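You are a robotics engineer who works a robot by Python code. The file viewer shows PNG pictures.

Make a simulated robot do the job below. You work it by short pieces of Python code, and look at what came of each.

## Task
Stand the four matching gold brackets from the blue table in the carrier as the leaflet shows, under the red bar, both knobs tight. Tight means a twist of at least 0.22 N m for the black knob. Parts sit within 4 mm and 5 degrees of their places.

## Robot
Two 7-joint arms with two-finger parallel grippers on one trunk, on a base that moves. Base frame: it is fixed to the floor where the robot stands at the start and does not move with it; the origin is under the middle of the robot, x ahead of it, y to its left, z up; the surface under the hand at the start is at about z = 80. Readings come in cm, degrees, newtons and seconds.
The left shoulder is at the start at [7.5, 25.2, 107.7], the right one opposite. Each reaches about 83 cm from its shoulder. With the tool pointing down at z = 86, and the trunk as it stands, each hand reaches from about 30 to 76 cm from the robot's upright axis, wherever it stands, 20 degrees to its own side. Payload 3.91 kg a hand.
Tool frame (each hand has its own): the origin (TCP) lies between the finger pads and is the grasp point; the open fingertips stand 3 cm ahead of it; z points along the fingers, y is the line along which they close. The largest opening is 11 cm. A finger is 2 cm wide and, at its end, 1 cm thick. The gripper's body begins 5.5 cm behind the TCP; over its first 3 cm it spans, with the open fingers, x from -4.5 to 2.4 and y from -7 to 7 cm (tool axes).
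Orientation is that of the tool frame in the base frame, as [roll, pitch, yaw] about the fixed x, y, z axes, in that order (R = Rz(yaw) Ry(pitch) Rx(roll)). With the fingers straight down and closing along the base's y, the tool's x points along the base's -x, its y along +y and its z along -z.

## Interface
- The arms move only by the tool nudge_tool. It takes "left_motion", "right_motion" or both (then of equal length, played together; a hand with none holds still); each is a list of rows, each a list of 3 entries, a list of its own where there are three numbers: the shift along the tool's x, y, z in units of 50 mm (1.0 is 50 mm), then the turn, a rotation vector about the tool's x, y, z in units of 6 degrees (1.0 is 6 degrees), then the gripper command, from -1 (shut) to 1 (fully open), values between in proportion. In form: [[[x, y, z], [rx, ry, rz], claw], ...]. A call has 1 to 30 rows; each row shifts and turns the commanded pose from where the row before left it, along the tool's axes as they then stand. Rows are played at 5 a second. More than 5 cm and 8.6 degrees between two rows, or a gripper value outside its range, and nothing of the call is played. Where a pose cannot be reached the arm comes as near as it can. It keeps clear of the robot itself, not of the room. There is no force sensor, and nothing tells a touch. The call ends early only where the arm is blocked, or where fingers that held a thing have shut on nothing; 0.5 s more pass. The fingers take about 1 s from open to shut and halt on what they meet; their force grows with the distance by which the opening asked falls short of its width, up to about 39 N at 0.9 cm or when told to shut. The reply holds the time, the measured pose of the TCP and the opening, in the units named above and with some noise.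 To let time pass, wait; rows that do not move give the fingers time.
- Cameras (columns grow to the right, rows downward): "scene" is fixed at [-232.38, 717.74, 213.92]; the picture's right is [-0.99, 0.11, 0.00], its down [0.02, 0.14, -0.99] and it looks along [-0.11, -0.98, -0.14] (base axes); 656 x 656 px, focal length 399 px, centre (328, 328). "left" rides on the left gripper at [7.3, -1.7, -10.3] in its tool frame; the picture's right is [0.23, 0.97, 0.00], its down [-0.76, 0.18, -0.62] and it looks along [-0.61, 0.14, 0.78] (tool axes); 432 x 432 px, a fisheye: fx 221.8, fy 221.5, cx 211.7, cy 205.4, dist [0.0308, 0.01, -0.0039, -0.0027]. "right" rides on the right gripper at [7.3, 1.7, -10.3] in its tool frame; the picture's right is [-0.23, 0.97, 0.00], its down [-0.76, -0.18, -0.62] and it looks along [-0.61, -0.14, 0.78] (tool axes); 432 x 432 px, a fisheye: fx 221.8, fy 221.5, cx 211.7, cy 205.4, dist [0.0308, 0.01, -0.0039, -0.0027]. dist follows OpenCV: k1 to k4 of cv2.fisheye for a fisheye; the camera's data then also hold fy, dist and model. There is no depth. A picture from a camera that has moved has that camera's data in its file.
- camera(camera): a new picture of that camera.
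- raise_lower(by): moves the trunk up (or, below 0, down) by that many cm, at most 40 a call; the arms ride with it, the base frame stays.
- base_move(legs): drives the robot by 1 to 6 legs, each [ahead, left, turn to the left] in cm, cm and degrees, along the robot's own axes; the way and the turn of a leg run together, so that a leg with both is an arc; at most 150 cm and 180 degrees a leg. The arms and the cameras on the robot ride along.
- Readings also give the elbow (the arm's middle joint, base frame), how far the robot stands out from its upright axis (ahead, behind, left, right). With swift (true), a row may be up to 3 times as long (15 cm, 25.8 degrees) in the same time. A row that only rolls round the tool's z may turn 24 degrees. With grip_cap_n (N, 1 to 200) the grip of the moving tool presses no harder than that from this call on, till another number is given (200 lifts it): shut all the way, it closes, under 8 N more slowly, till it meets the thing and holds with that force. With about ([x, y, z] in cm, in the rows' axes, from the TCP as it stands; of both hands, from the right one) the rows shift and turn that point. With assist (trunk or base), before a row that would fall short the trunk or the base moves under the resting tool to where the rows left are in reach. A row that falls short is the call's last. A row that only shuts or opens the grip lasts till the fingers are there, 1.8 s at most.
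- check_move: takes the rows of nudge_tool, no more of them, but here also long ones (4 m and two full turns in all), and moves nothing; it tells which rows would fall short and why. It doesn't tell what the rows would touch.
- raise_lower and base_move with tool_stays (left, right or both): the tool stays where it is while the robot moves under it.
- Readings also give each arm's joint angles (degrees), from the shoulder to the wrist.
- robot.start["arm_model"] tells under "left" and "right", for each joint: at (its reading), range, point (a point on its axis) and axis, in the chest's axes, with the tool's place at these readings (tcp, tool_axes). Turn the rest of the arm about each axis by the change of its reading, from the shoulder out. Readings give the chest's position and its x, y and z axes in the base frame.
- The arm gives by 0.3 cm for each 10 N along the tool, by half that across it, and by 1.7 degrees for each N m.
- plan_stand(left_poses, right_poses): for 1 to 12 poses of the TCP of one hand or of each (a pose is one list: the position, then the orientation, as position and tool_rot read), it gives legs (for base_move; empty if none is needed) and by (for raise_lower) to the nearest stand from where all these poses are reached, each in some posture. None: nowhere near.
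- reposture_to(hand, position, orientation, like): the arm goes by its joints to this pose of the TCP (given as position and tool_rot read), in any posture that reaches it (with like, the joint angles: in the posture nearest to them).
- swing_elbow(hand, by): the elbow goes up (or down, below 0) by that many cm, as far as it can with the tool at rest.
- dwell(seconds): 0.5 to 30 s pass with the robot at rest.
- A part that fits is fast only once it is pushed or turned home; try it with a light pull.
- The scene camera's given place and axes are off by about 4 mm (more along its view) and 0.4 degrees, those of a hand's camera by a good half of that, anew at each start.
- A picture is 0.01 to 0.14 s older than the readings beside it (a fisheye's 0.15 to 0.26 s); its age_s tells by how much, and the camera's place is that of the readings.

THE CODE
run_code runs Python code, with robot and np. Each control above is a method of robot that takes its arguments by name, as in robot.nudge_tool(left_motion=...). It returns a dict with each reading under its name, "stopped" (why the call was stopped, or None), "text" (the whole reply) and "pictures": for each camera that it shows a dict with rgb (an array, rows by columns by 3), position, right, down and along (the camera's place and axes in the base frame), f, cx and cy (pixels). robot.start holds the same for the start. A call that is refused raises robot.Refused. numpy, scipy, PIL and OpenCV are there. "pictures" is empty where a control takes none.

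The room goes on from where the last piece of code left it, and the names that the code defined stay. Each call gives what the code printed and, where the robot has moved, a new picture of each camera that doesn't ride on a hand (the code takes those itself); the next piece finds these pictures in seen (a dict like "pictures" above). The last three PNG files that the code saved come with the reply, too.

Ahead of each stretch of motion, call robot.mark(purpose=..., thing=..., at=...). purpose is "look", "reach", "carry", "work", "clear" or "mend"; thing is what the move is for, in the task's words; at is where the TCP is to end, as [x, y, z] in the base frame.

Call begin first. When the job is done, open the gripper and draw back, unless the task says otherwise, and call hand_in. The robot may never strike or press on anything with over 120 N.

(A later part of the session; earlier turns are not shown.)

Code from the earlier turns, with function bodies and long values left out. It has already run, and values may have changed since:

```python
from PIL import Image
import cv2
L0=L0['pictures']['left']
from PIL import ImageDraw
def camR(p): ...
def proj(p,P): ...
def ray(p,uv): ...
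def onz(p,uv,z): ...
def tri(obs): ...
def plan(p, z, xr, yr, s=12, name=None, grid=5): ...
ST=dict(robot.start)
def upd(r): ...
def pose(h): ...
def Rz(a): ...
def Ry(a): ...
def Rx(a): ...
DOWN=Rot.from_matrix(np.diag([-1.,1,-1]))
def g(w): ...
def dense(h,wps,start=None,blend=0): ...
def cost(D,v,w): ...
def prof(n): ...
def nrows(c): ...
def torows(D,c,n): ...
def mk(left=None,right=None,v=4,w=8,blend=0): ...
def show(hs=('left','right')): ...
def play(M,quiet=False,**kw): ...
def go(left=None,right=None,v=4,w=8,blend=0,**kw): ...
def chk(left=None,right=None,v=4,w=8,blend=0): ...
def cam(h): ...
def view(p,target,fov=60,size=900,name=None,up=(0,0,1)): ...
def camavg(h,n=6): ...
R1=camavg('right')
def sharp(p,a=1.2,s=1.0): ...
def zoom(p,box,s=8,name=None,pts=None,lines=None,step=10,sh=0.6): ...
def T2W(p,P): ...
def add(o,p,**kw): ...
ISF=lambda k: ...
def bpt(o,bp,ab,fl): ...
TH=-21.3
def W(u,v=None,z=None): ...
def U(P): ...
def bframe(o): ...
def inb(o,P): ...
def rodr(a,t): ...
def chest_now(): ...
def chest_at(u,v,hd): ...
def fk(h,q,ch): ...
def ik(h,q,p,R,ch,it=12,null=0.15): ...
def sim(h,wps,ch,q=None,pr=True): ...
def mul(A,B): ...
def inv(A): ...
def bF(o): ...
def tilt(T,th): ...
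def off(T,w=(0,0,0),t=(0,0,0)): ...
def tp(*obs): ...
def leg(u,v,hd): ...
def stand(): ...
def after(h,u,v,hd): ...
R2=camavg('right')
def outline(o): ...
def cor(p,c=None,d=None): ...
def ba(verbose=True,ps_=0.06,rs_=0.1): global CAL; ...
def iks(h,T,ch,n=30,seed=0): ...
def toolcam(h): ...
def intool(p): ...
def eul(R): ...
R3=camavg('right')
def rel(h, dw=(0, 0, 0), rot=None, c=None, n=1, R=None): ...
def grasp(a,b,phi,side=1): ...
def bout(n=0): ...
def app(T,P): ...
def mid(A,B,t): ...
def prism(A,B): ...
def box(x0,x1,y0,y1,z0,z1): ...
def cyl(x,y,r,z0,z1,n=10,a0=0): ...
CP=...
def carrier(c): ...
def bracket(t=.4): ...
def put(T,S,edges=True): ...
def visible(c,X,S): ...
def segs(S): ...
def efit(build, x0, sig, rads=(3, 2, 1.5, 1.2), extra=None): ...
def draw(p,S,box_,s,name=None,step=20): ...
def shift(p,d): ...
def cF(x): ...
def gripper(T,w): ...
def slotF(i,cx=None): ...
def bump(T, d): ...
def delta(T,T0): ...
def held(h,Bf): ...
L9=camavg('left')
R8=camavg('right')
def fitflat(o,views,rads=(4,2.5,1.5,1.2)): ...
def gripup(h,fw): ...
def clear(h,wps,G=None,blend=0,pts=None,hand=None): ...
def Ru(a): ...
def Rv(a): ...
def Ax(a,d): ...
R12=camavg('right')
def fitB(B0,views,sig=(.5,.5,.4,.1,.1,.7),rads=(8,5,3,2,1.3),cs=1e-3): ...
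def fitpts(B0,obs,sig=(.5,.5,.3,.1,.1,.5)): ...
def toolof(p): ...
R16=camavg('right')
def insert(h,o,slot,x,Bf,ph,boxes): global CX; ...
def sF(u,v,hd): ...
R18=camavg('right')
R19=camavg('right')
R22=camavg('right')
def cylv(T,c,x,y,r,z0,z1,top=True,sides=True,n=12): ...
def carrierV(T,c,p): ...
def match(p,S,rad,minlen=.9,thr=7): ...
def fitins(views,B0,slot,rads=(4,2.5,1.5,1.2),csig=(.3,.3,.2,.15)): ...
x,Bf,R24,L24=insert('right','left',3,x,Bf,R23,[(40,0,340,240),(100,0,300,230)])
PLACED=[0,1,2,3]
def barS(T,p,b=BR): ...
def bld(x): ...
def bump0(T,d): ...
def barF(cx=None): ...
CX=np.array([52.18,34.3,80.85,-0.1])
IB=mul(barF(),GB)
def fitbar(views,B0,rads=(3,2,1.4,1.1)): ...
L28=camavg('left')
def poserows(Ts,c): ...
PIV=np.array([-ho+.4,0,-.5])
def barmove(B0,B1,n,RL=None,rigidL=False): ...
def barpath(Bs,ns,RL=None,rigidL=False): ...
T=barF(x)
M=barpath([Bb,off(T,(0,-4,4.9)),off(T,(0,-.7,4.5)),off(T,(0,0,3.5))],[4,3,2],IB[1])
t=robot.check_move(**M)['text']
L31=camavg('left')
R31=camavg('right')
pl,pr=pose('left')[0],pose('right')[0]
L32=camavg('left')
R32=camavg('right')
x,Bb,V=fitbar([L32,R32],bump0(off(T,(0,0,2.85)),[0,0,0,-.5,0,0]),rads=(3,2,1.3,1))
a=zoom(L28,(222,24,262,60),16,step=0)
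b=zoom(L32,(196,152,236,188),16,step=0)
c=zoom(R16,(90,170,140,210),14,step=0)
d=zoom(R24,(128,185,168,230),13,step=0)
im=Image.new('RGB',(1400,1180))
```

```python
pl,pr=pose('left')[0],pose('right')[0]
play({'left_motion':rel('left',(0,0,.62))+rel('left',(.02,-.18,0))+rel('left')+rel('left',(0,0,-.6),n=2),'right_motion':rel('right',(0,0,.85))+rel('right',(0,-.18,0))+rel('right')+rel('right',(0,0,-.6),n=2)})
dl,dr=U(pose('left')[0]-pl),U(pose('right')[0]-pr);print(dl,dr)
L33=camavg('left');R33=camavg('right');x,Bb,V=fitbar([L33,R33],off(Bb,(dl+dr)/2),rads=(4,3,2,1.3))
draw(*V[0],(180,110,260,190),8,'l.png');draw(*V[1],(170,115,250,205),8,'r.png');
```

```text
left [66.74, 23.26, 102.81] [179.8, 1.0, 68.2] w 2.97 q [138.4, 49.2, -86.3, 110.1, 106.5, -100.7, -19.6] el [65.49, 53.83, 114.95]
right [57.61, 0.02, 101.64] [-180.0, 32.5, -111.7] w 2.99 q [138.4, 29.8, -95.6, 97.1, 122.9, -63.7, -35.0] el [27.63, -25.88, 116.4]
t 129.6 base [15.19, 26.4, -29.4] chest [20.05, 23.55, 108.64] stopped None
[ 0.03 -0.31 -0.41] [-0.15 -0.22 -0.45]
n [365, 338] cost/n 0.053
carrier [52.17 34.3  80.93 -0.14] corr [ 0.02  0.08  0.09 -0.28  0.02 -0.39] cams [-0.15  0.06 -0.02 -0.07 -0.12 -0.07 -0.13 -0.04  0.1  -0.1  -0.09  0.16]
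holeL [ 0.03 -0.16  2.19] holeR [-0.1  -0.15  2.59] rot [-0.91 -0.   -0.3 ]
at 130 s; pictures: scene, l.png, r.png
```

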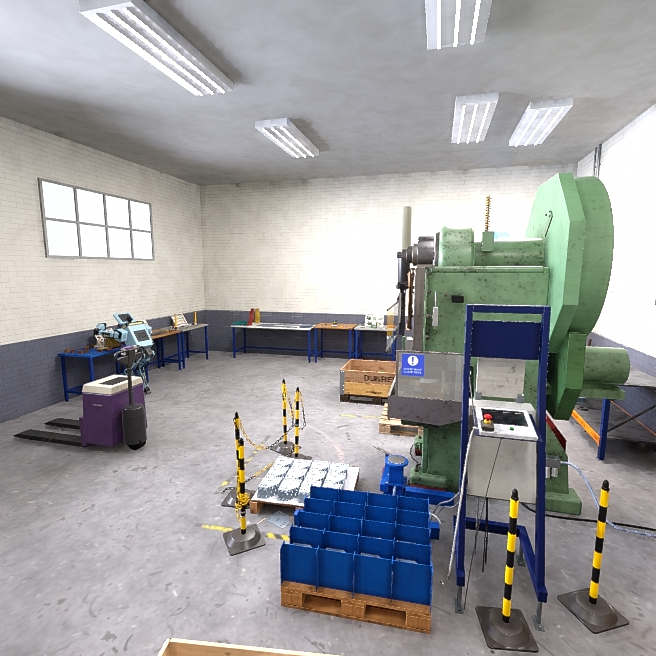

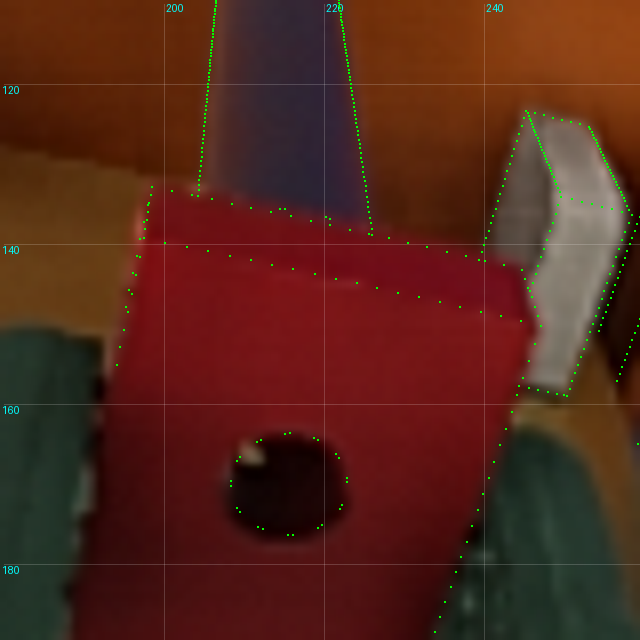

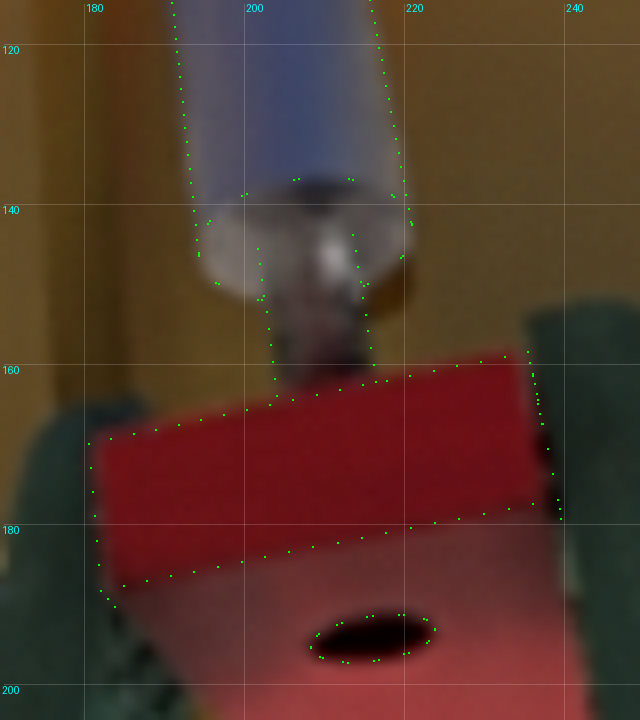

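```python
pl,pr=pose('left')[0],pose('right')[0]
play({'left_motion':rel('left',(0,.04,-1.7),n=5),'right_motion':rel('right',(.06,.04,-1.8),n=5)})
dl,dr=U(pose('left')[0]-pl),U(pose('right')[0]-pr);print(dl,dr)
if dl[2]<-1.45 and dr[2]<-1.55:
    play({'left_motion':rel('left',(0,0,-.75),n=3),'right_motion':rel('right',(0,0,-.75),n=3)})
    dl,dr=U(pose('left')[0]-pl),U(pose('right')[0]-pr);print(dl,dr)
L34=camavg('left');R34=camavg('right');x,Bb,V=fitbar([L34,R34],off(Bb,(dl+dr)/2),rads=(4,3,2,1.3))
draw(*V[0],(120,60,330,250),4,'l.png');draw(*V[1],(120,20,330,250),4,'r.png');
```

```text
left [66.82, 23.39, 101.03] [179.8, 0.8, 68.4] w 2.97 q [136.6, 49.8, -86.9, 111.4, 104.7, -99.1, -19.0] el [65.27, 53.96, 114.04]
right [57.82, -0.01, 99.68] [-180.0, 32.5, -111.4] w 2.99 q [137.6, 29.8, -97.5, 97.5, 122.5, -61.6, -36.2] el [27.85, -25.82, 115.87]
t 131.0 base [15.19, 26.4, -29.4] chest [20.05, 23.55, 108.59] stopped None
[ 0.03  0.15 -1.78] [ 0.21  0.05 -1.96]
left [66.8, 23.38, 100.42] [179.7, 0.7, 68.6] w 2.99 q [135.6, 49.9, -87.5, 111.9, 103.8, -98.2, -18.8] el [65.27, 53.96, 114.04]
right [57.86, -0.07, 99.17] [-180.0, 32.5, -111.1] w 2.99 q [136.5, 29.8, -97.9, 97.6, 121.8, -60.8, -36.6] el [27.91, -26.13, 115.55]
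t 132.0 base [15.19, 26.39, -29.4] chest [19.86, 23.49, 108.92] stopped None
[ 0.01  0.13 -2.39] [ 0.27  0.01 -2.47]
n [351, 335] cost/n 0.055
carrier [52.21 34.26 80.84 -0.21] corr [-0.02 -0.03 -0.03  0.57 -0.02  0.41] cams [-0.08  0.07  0.02 -0.05 -0.1  -0.02 -0.05  0.01  0.1  -0.04  0.01  0.11]
holeL [ 0.   -0.06 -0.06] holeR [ 0.08 -0.06  0.09] rot [-0.34 -0.02  0.18]
at 132 s; pictures: scene, l.png, r.png
```

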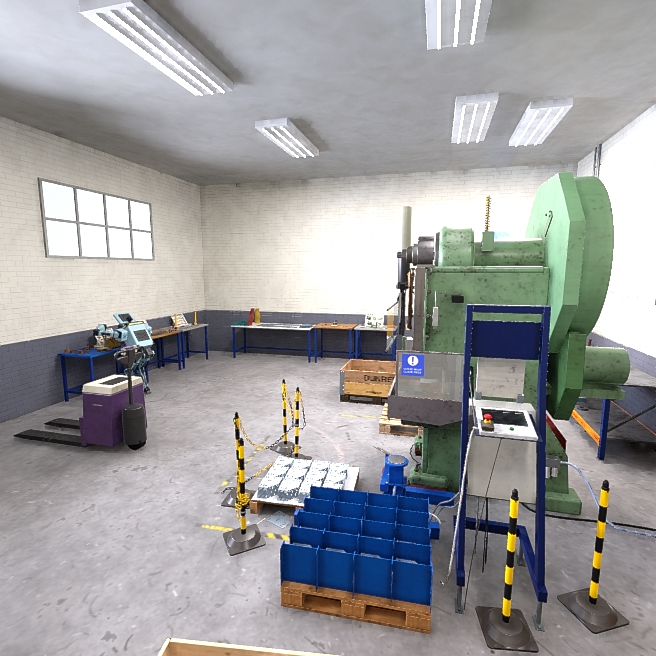

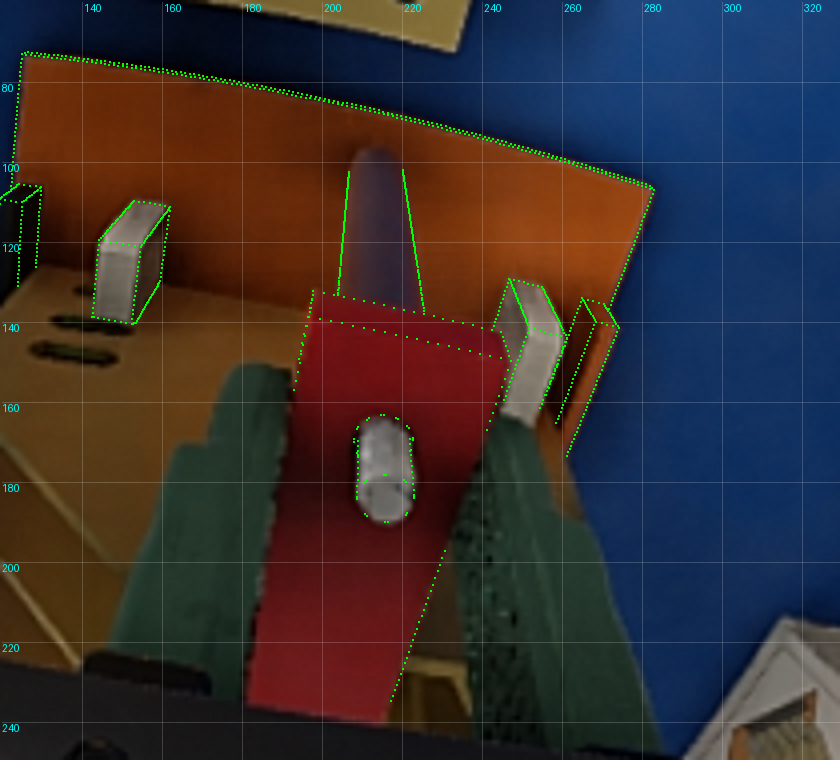

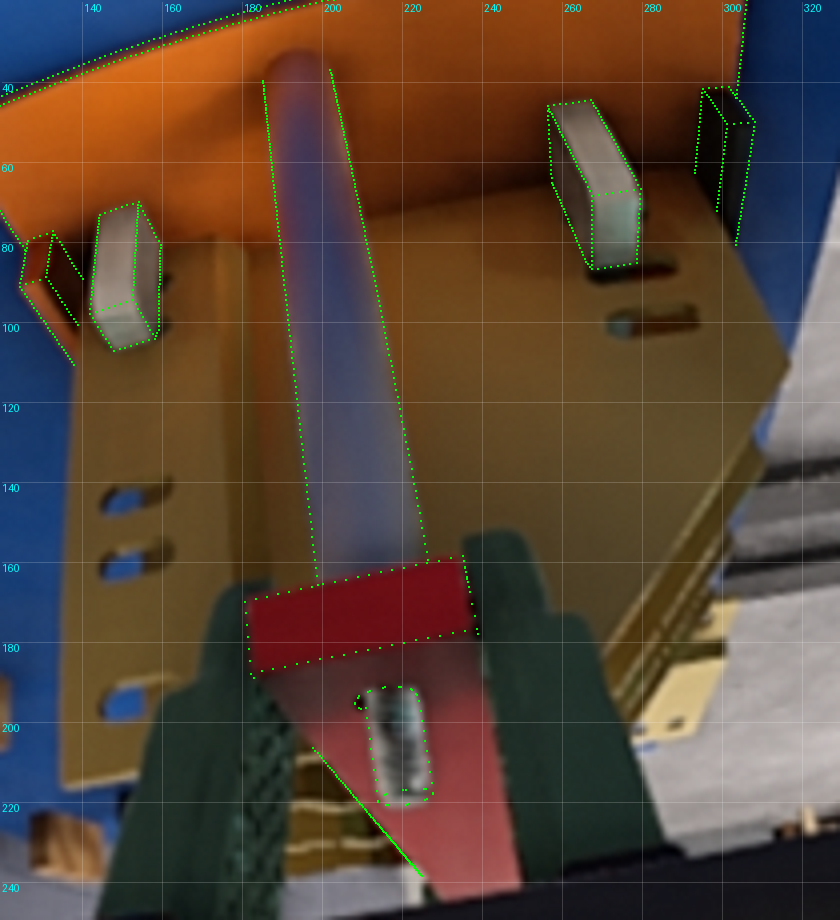

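```python
K1=W(46.7,10.3,82.4)
X,e=tri([(R19,(92.4,249.3)),(R1,(127,133.5))]);print(U(X),e);K2=X
def top(p,C,z,h=3.5,s=50):
    n=int(2*h*s);A,B=np.meshgrid(h-np.arange(n)/s,h-np.arange(n)/s,indexing='ij');P=W(np.c_[A.ravel(),B.ravel(),0*A.ravel()])+[C[0],C[1],z]
    uv=proj(p,P).reshape(n,n,2).astype(np.float32);a=cv2.remap(p['rgb'],uv[...,0],uv[...,1],cv2.INTER_CUBIC);a=(255*(a/255.)**.6).astype(np.uint8);a[n//2,::4]=255;a[::4,n//2]=255;return a
Image.fromarray(np.vstack([np.hstack([top(p,K1,82.4) for p in(R12,R8,R3,R19)]),np.hstack([top(p,K1,82.4) for p in(L0,R18)]+[top(p,K2,82.4) for p in(R19,R1)])])).save('k.png')
a=view(sharp(R22),R22['position']+ray(R22,(170,60)),40,500)['rgb'];b=view(sharp(L9),L9['position']+ray(L9,(74,151)),10,500)['rgb'];c=view(sharp(R2),R2['position']+ray(R2,(203,123)),10,500)['rgb']
Image.fromarray(np.hstack([b,c])).save('k2.png')
```

```text
[ 95.02 -19.74  82.56] [array([0.1, 0.1]), array([-0.1, -0.1])]
at 132 s; pictures: k.png, k2.png
```

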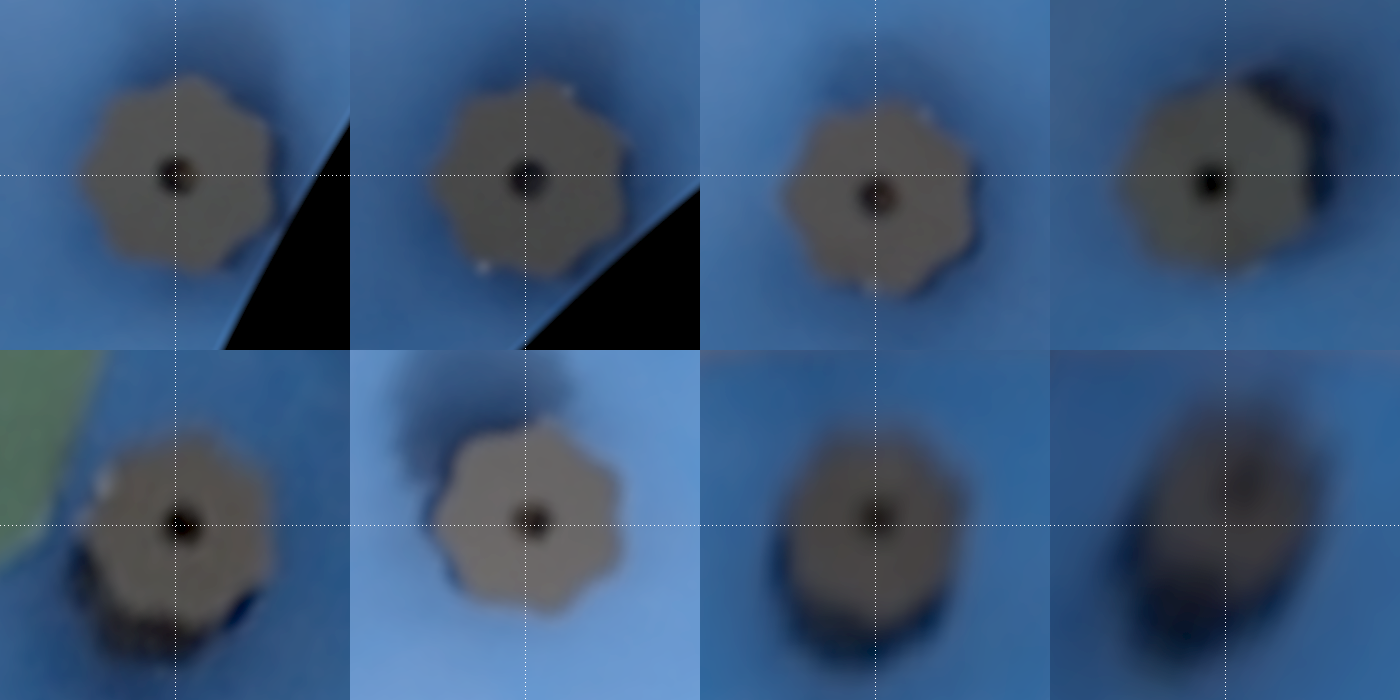

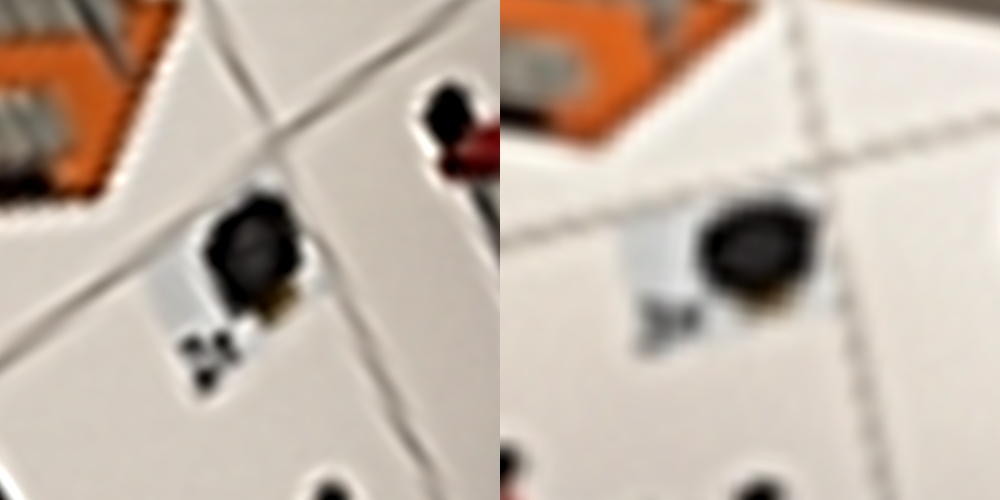

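```python
TL=pose('left');TR=pose('right')
robot.mark(purpose='clear',thing='red bar',at=off(TR,(0,-3,4))[0].tolist())
play({'left_motion':rel('left',c=g(6))+rel('left',(0,0,4.5),n=2,c=g(6)),'right_motion':rel('right',c=g(6))+rel('right',(0,-4,3),n=2,c=g(6))})
TK=(W(46.7,10.3,83.7),Rz(TH+102.9)*DOWN)
wl=[(W(52,43,106),Rz(TH-90)*Ry(-45)*DOWN,1)];wr=[(W(48,10.5,99),mid(TR[1],TK[1],.75),g(7)),(*off(TK,(0,0,4.5)),g(6.5))]
clear('right',wr+[TK],None,3);clear('left',wl);t=robot.check_move(**mk(wl,wr+[TK],blend=3))['text'];print(t);assert t.startswith('every')
robot.mark(purpose='reach',thing='first black knob',at=TK[0].tolist())
go(wl,wr,blend=3,v=3.2)
R35=camavg('right');L35=camavg('left')
KN=dict(R=2.02,r=1.76,th=1.3,hr=.36,H=2.2,hub=.8)
def knobS(T,p,k=KN,hub=True):
    t=np.arange(56)*2*np.pi/56;f=lambda t:(k['R']+k['r'])/2+(k['R']-k['r'])/2*np.cos(7*t)
    pt=lambda t:np.c_[f(t)*np.cos(t),f(t)*np.sin(t),0*t];P=pt(t);tg=pt(t+1e-3)-P;tg*=.02/np.linalg.norm(tg,axis=1,keepdims=True)
    S=[(app(T,np.vstack([P-tg,P+tg,P[::4]-[0,0,k['th']]])),[(i,56+i) for i in range(56)]),cylv(T,p['position'],0,0,k['hr'],-.01,.005,sides=False)]
    if hub: S.append(cylv(T,p['position'],0,0,k['hub'],-k['th'],-k['H']))
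    return S
def fitknob(p,x0,sig=(.4,.4,.3,8),rads=(6,4,2.5,1.5),name='r.png',free=False):
    def bld(x):
        k=dict(KN);k.update(zip(('R','r','hr'),x[4:]));return [(p,knobS(cF(x),p,k,False)+gripper(toolof(p),ST[p['hand']+'_grip_width']))]
    x,sd=efit(bld,list(x0)+[KN['R'],KN['r'],KN['hr']],list(sig)+[.1 if free else .001]*3,rads);print('knob',x,sd[:4]);c=proj(p,W(x[:3])).astype(int)
    draw(*bld(x)[0],(max(0,c[0]-60),max(0,c[1]-60),c[0]+60,c[1]+60),7,name);return x
xk=fitknob(R35,[46.7,10.3,82.4,90],sig=(.4,.4,.1,8),free=True)
zoom(L35,(100,60,340,240),5,'l.png',step=20);
```

```text
left [66.99, 23.26, 104.87] [179.9, 0.2, 68.6] w 5.97 q [141.2, 48.1, -86.4, 107.9, 108.6, -102.7, -19.7] el [64.83, 53.2, 116.04]
right [56.22, -3.91, 102.09] [-179.9, 32.5, -111.1] w 5.99 q [138.4, 35.3, -95.0, 97.7, 124.4, -66.9, -39.6] el [25.17, -27.34, 115.67]
t 133.6 base [15.19, 26.4, -29.4] chest [19.94, 23.41, 108.69] stopped None
{'hand': {'postL': 28.5, 'postR': 3.2, 'leaf': 25.2, 'placed': 9.1, 'zmin': 80.9, 'umax': 60.8}}
{'hand': {'postL': 1.8, 'postR': 19.7, 'leaf': 30.4, 'placed': 5.5, 'zmin': 101.9, 'umax': 61.0}}
every row is in reach
left [64.05, 21.39, 105.77] [179.9, 45.1, 68.7] w 10.96 q [125.6, 66.4, -73.5, 117.3, 123.0, -67.6, -30.1] el [61.97, 62.51, 109.49]
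right [47.11, -7.09, 88.18] [-179.7, 0.1, -98.8] w 6.45 q [140.7, 34.2, -113.1, 117.0, 99.1, -72.2, -32.4] el [25.43, -27.16, 116.0]
t 136.0 base [15.19, 26.39, -29.4] chest [19.91, 23.4, 108.72] stopped None
n [67] cost/n 0.014
knob [46.79 10.5  82.41 91.75  2.02  1.79  0.4 ] [0.02 0.05 0.1  1.57]
at 136 s; pictures: scene, r.png, l.png
```

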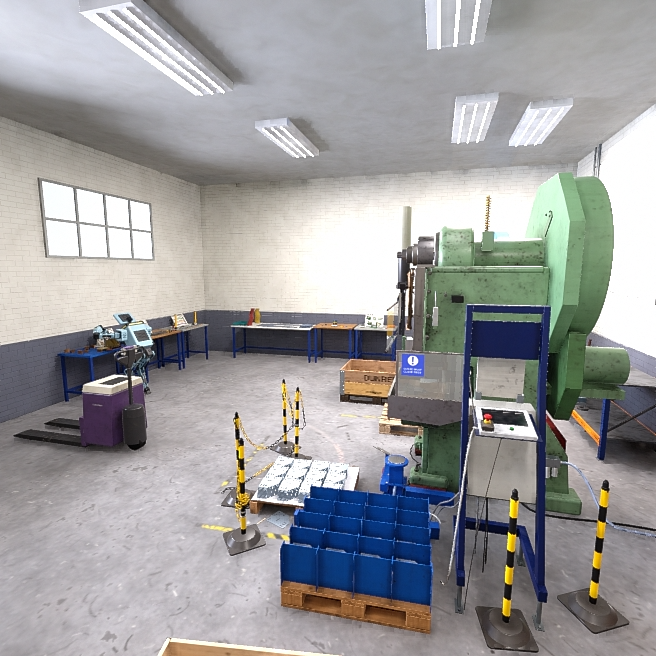

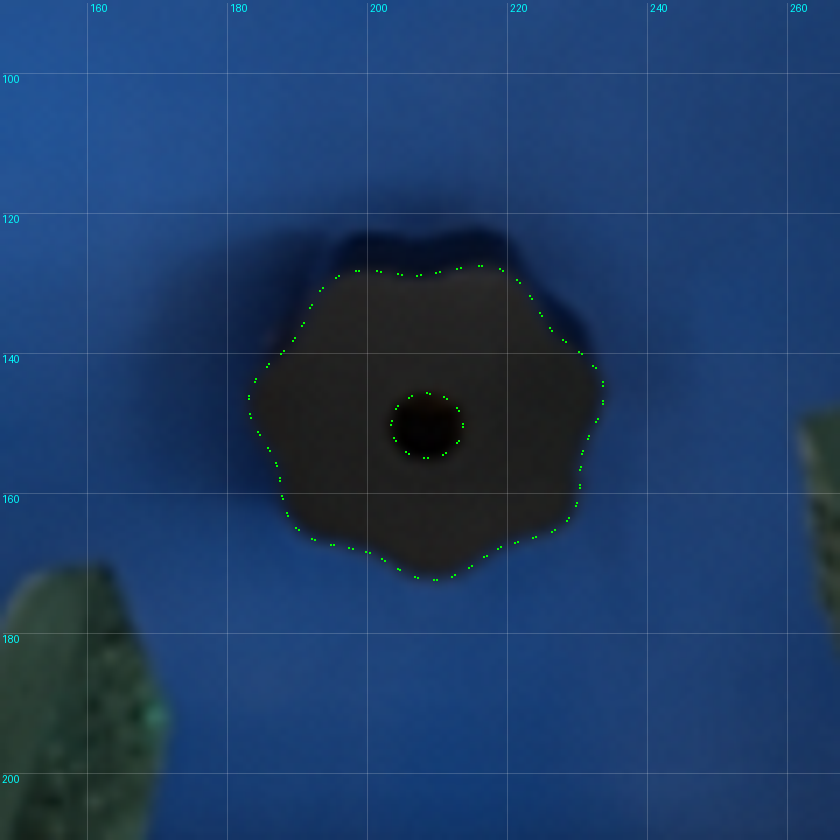

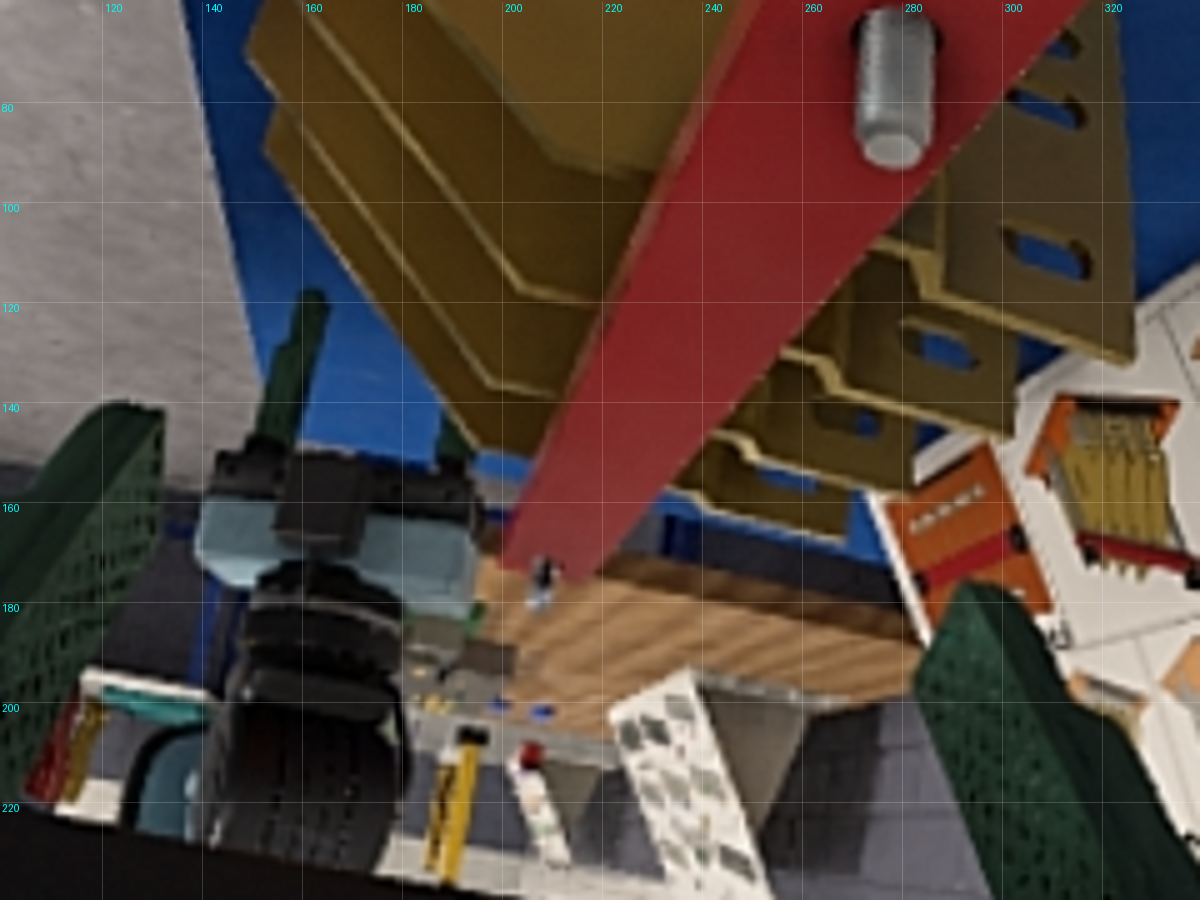

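```python
KN.update(r=1.79,hr=.4)
def knobgrasp(xk,p,yaw):
    K=mul(mul(pose('right'),inv(toolof(p))),cF(xk));k=np.round((yaw+90-xk[3])/(180/7));ps=xk[3]+k*180/7-90;R=Rz(TH+ps)*DOWN
    return K[0]+[0,0,1.3]+R.apply([0,.08*(1 if k%2==0 else -1),0]),R
TK=knobgrasp(xk,R35,103);print(U(TK[0]))
go(None,[(*off(TK,(0,0,2)),g(5.6)),(*TK,g(5.2))],v=1.5)
play({'right_motion':rel('right',c=-1)},grip_cap_n=25)
assert 3.4<ST['right_grip_width']<4.2
def stud(s,cx=None): return app(cF(CX if cx is None else cx),[CP['pu'],s*CP['pv'],CP['zs']+2.87])
robot.mark(purpose='carry',thing='first black knob',at=(stud(-1)+[0,0,3.5]).tolist())
go(None,[(W(48,12,103),Rz(TH+150)*DOWN)],v=3.5,w=8)
R36=camavg('right');L36=camavg('left');T_=toolof(R36)
xk1=fitknob(R36,list(U(app(T_,[0,0,1.3])))+[150+90],name='r.png');print('in tool',app(inv(T_),W(xk1[:3])))
draw(L36,knobS(cF(xk1),L36),(130,150,230,230),10,'l.png');
```

```text
[46.83 10.17 83.72]
right [47.42, -7.56, 83.75] [179.7, 0.2, -96.7] w 5.17 q [135.3, 33.5, -115.2, 115.0, 93.9, -69.4, -34.5] el [26.44, -27.4, 113.46]
t 137.4 base [15.19, 26.39, -29.4] chest [19.91, 23.4, 108.72] stopped None
right [47.42, -7.56, 83.76] [179.8, 0.2, -96.7] w 3.73 q [135.3, 33.5, -115.2, 115.0, 93.9, -69.4, -34.5] el [26.44, -27.4, 113.46]
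t 138.5 base [15.19, 26.39, -29.4] chest [19.91, 23.4, 108.72] stopped None
right [49.48, -6.16, 102.98] [179.8, -0.3, -50.9] w 3.73 q [149.9, 31.1, -99.5, 106.2, 114.5, -89.0, -85.7] el [25.39, -25.21, 121.6]
t 140.3 base [15.19, 26.4, -29.4] chest [19.99, 23.48, 108.59] stopped None
n [44] cost/n 0.022
knob [ 48.02  12.29 101.7  240.29   2.02   1.79   0.4 ] [0.06 0.05 0.1  1.65]
in tool [-0.11  0.01  1.3 ]
at 140 s; pictures: scene, r.png, l.png
```

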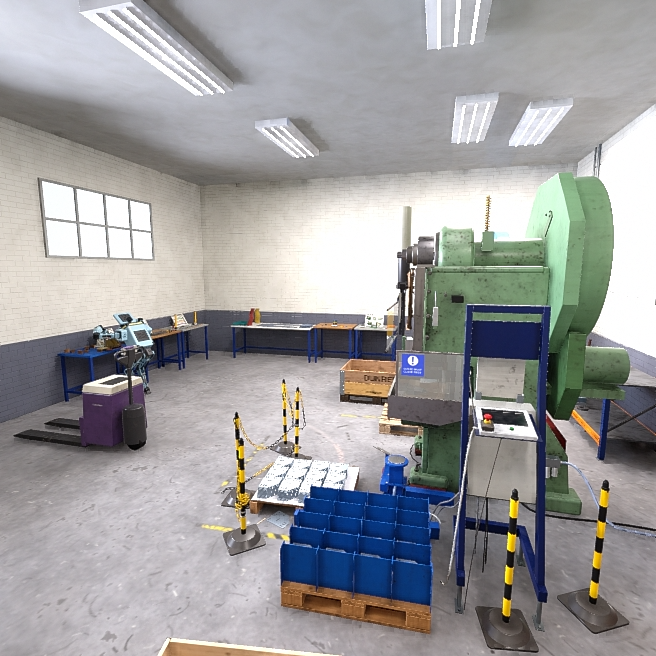

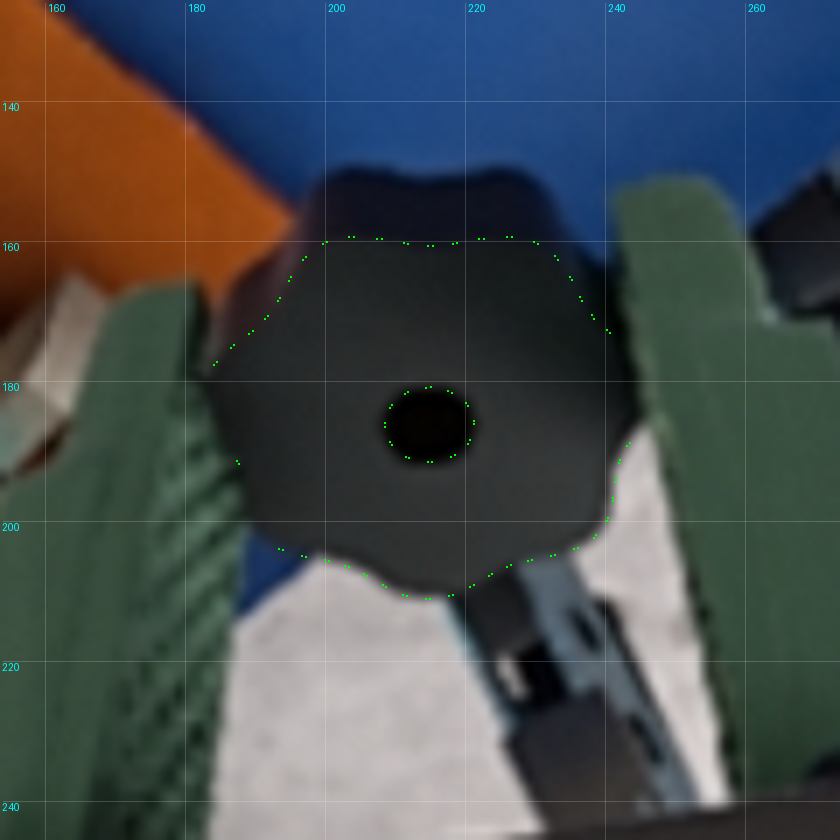

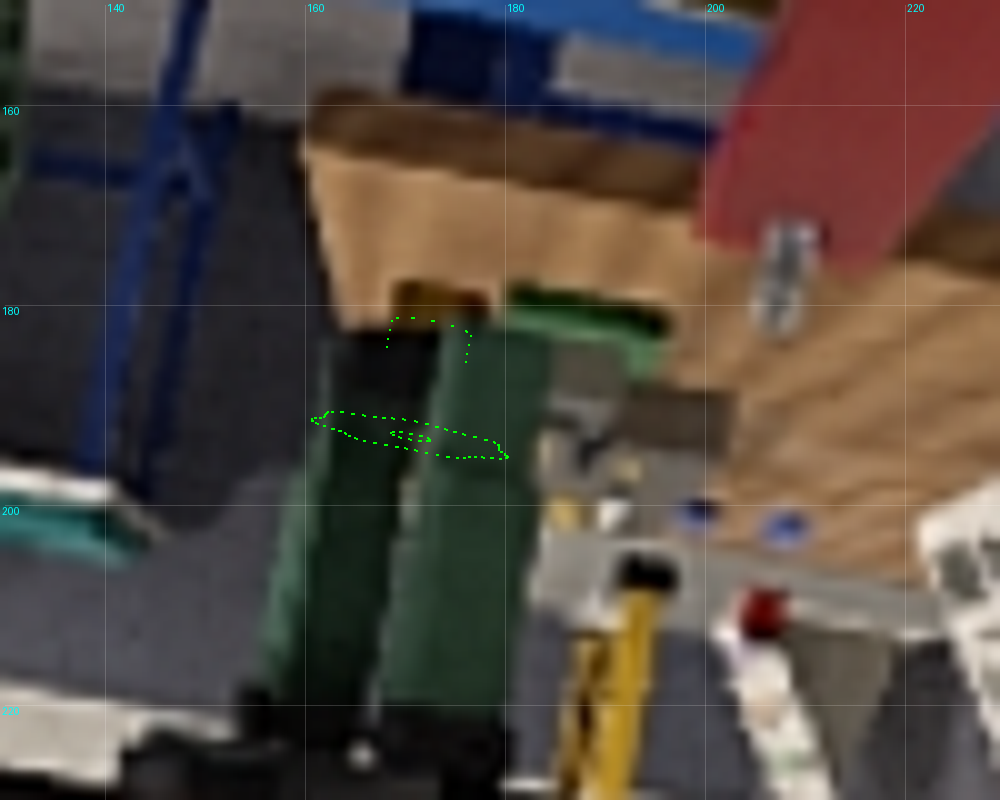

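```python
KN.update(H=2.45,hub=.88,th=1.5)
YAW=205;Rk=Rz(TH+YAW)*DOWN;KIN=np.array([-.08,0,1.3])
tg=(stud(-1)+[0,0,KN['H']+.7]-Rk.apply(KIN),Rk)
wr=[(W(50.5,16,105.8),Rz(TH+178)*DOWN),tg];chk(None,wr,blend=2);go(None,wr,blend=2,v=2.5,w=8)
R37=camavg('right');L37=camavg('left')
def fitK(views,K0,rads=(4,3,2,1.3),ksig=(.25,.25,.25,.3,.3,4),extraS=[]):
    hands=[s for p in views for s in gripper(toolof(p),ST[p['hand']+'_grip_width'])]
    def bld(x):
        S=list(hands)+extraS
        for i in PLACED: S+=put(slotF(i,x),bracket(),False)
        Q=[shift(p,x[13+6*i:19+6*i]) for i,p in enumerate(views)]
        return [(q,S+carrierV(cF(x),CP,q)+barS(bump0(barF(x),[x[10],x[11],0,0,0,x[12]]),q)+knobS(bump0(K0,x[4:10]),q)) for q in Q]
    x,sd=efit(bld,np.r_[CX,np.zeros(9+6*len(views))],[.3,.3,.2,.2]+list(ksig)+[.05,.05,.2]+[.1,.1,.1,.2,.2,.2]*len(views),rads)
    K=bump0(K0,x[4:10]);s=1 if U(K[0])[1]>34 else -1;d=U(K[0]-stud(s,x))-[0,0,KN['H']];print('carrier',x[:4],'corr',x[4:10],'bar',x[10:13],'cams',x[13:]);print('hub bottom - stud tip',d)
    return x,K,bld(x),d
def khand(p): T_=toolof(p);return app(T_,KIN),T_[1]*DOWN*Rz(90)
x,K,V,d=fitK([R37,L37],khand(R37))
draw(*V[0],(100,20,340,250),5,'r.png');draw(*V[1],(170,145,250,215),12,'l.png');
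```

```text
every row is in reach
right [57.68, 0.73, 105.02] [180.0, -0.4, 3.4] w 3.73 q [143.9, 12.8, -91.7, 85.3, 111.4, -94.9, -139.6] el [33.79, -17.8, 120.0]
t 142.6 base [15.19, 26.39, -29.4] chest [20.02, 23.41, 108.63] stopped None
n [491, 355] cost/n 0.052
carrier [52.27 34.28 80.9  -0.07] corr [ 0.01  0.03  0.16  0.06 -0.08 -0.49] bar [-0.01 -0.02  0.04] cams [-0.03 -0.06  0.   -0.43 -0.02  0.17 -0.06 -0.    0.03 -0.12 -0.06 -0.13]
hub bottom - stud tip [-0.36 -0.01  0.69]
at 143 s; pictures: scene, r.png, l.png
```

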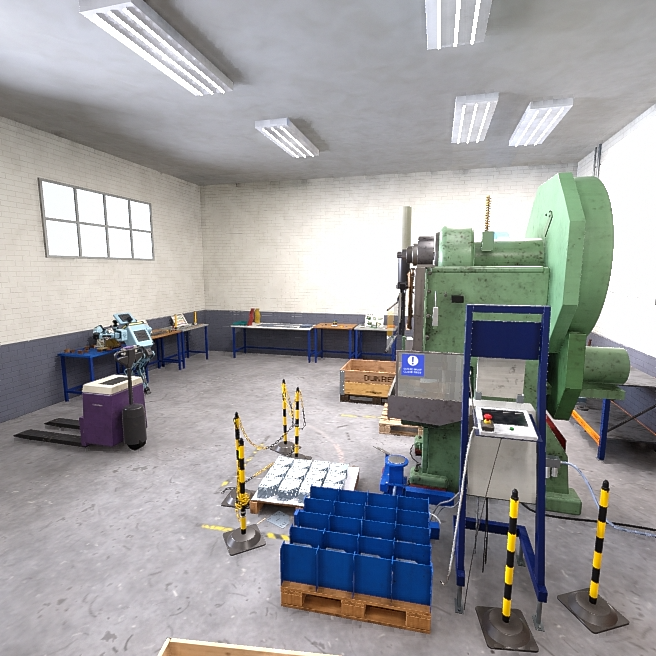

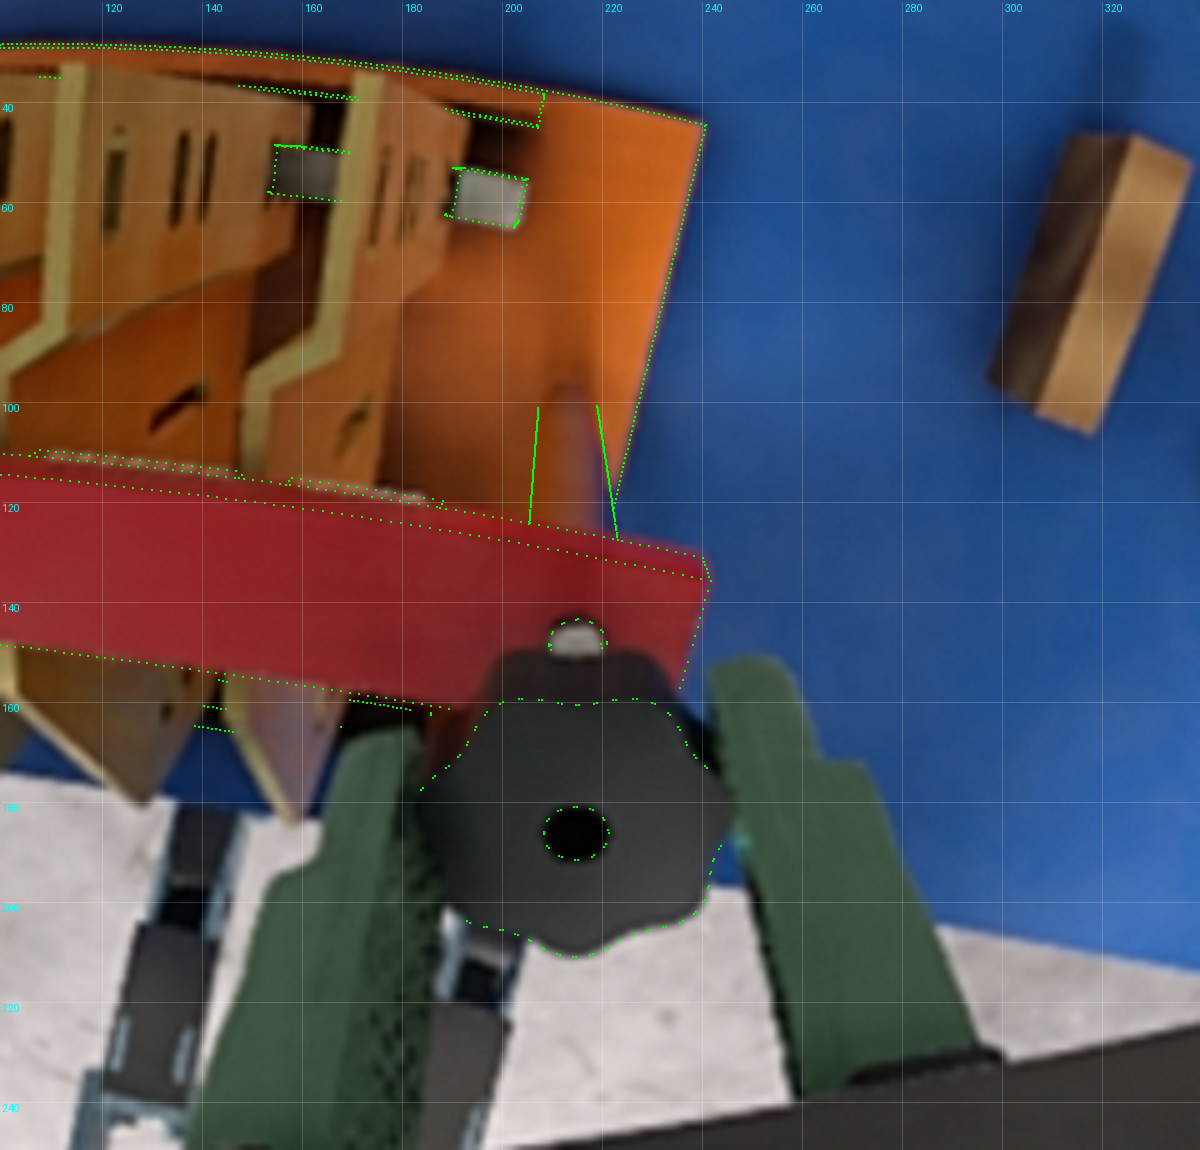

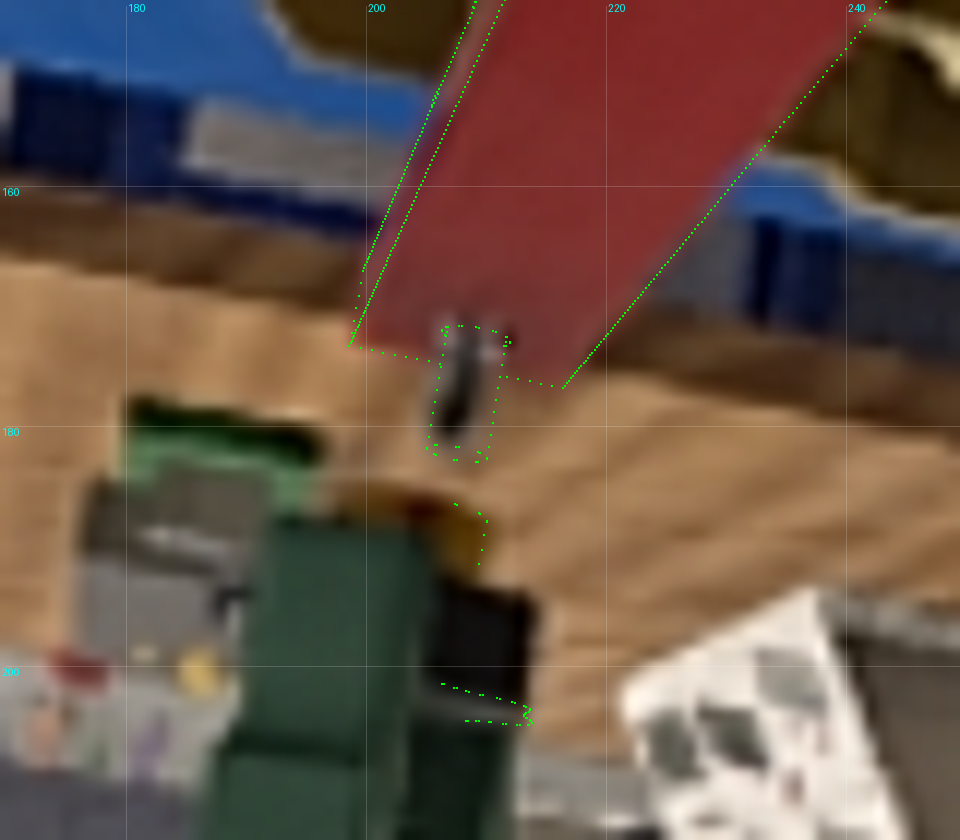

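```python
def side(p,C,h=3,s=120,name='l.png',gam=1):
    d=C-p['position'];d[2]=0;d/=np.linalg.norm(d);r=np.cross(d,[0,0,1]);n=int(2*h*s);A,B=np.meshgrid(h-np.arange(n)/s,np.arange(n)/s-h,indexing='ij')
    uv=proj(p,C+A[...,None]*np.array([0,0,1])+B[...,None]*r).astype(np.float32);a=cv2.remap(sharp(p,.6)['rgb'],uv[...,0],uv[...,1],cv2.INTER_CUBIC);im=Image.fromarray((255*(a/255.)**gam).astype(np.uint8));dr=ImageDraw.Draw(im,'RGBA')
    for t in np.arange(-h,h,.5):
        c=(0,255,255,160 if abs(t)<.01 else 50);q=(t+h)*s;dr.line([(q,0),(q,n)],fill=c);dr.line([(0,q),(n,q)],fill=c);dr.text((q+2,2),'%g'%t);dr.text((2,q),'%g'%-t)
    if name: im.save(name)
    print('picture right =',U(r));return im
side(V[1][0],stud(-1,x),h=4);
```

```text
picture right = [-0.99 -0.11  0.  ]
at 143 s; pictures: l.png
```

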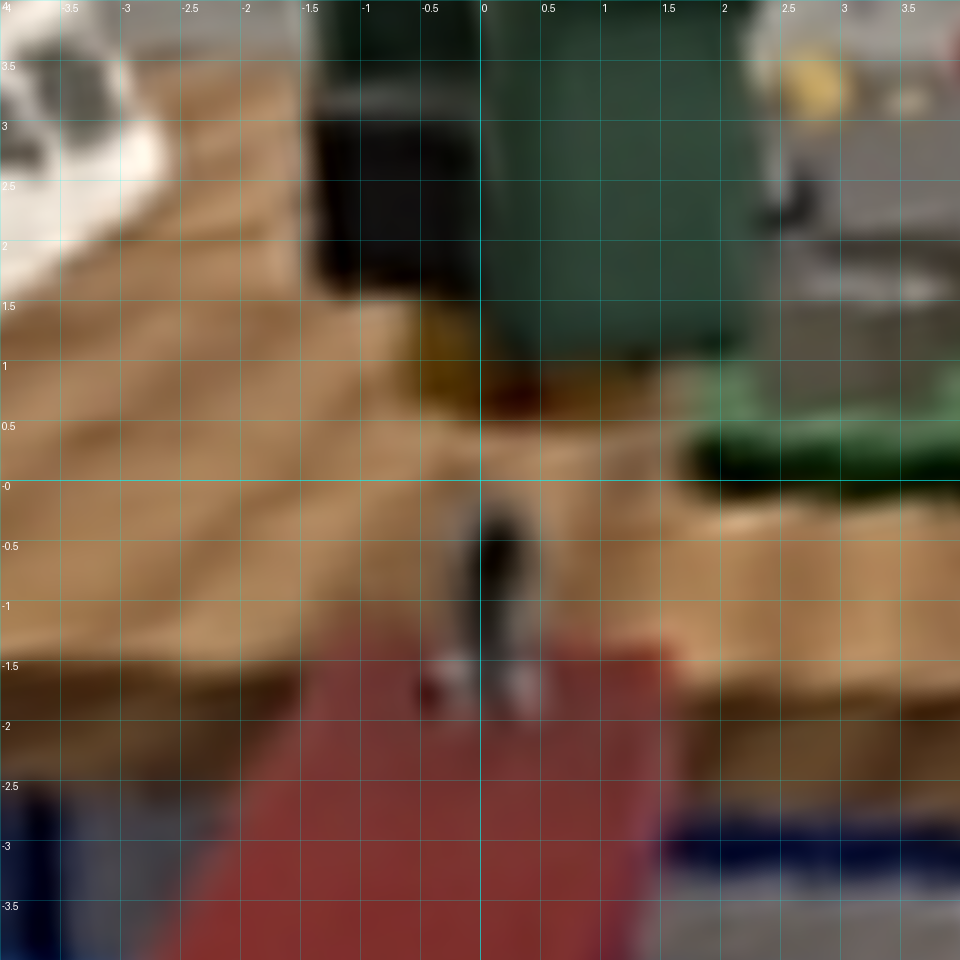

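```python
KN['hub']=1.02;p0=pose('right')[0]
play({'right_motion':rel('right',(.35,.02,-.25),rot=(0,0,0))+rel('right')+rel('right',(0,0,-.75),n=3)});print(U(pose('right')[0]-p0))
R38=camavg('right');L38=camavg('left');x,K,V,d=fitK([R38,L38],khand(R38))
side(V[1][0],stud(-1,x),h=4,s=90);draw(*V[0],(140,80,300,230),5,'r.png');print(ST['text'])
```

```text
right [58.02, 0.65, 103.93] [180.0, -0.3, 3.3] w 3.73 q [142.8, 12.8, -92.1, 85.3, 110.4, -94.2, -139.6] el [33.96, -18.41, 119.42]
t 143.9 base [15.19, 26.39, -29.4] chest [20.04, 23.41, 108.63] stopped None
[ 0.35  0.05 -1.09]
n [481, 357] cost/n 0.054
carrier [52.36 34.28 80.93 -0.05] corr [-0.03  0.05  0.09  0.04 -0.07 -0.51] bar [-0.01 -0.01  0.11] cams [-0.06 -0.05  0.04 -0.35 -0.05  0.12 -0.03  0.04  0.06 -0.15 -0.04 -0.11]
hub bottom - stud tip [-0.09  0.01 -0.24]
picture right = [-0.99 -0.11  0.  ]
time: 143.9
left_position: [64.05, 21.38, 105.77]
left_tool_rot: [179.9, 45.1, 68.7]
left_grip_width: 10.96
left_joint angles: [125.7, 66.4, -73.5, 117.3, 123.0, -67.6, -30.1]
left_elbow: [61.97, 62.51, 109.49]
right_position: [58.02, 0.65, 103.93]
right_tool_rot: [180.0, -0.3, 3.3]
right_grip_width: 3.73
right_joint angles: [142.8, 12.8, -92.1, 85.3, 110.4, -94.2, -139.6]
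right_elbow: [33.96, -18.41, 119.42]
right joints allow a turn about the tool's z of: [330.0, -30.0]
trunk travel left (down, up): [-34.0, 17.5]
robot x, y, heading: [15.19, 26.39, -29.4]
stands out: [59.7, 30.9, 61.8, 35.8]
chest position: [20.04, 23.41, 108.63]
chest axes: [[0.7441, -0.4177, -0.5214], [0.4896, 0.872, 0.0], [0.4546, -0.2553, 0.8533]]
at 144 s; pictures: scene, l.png, r.png
```

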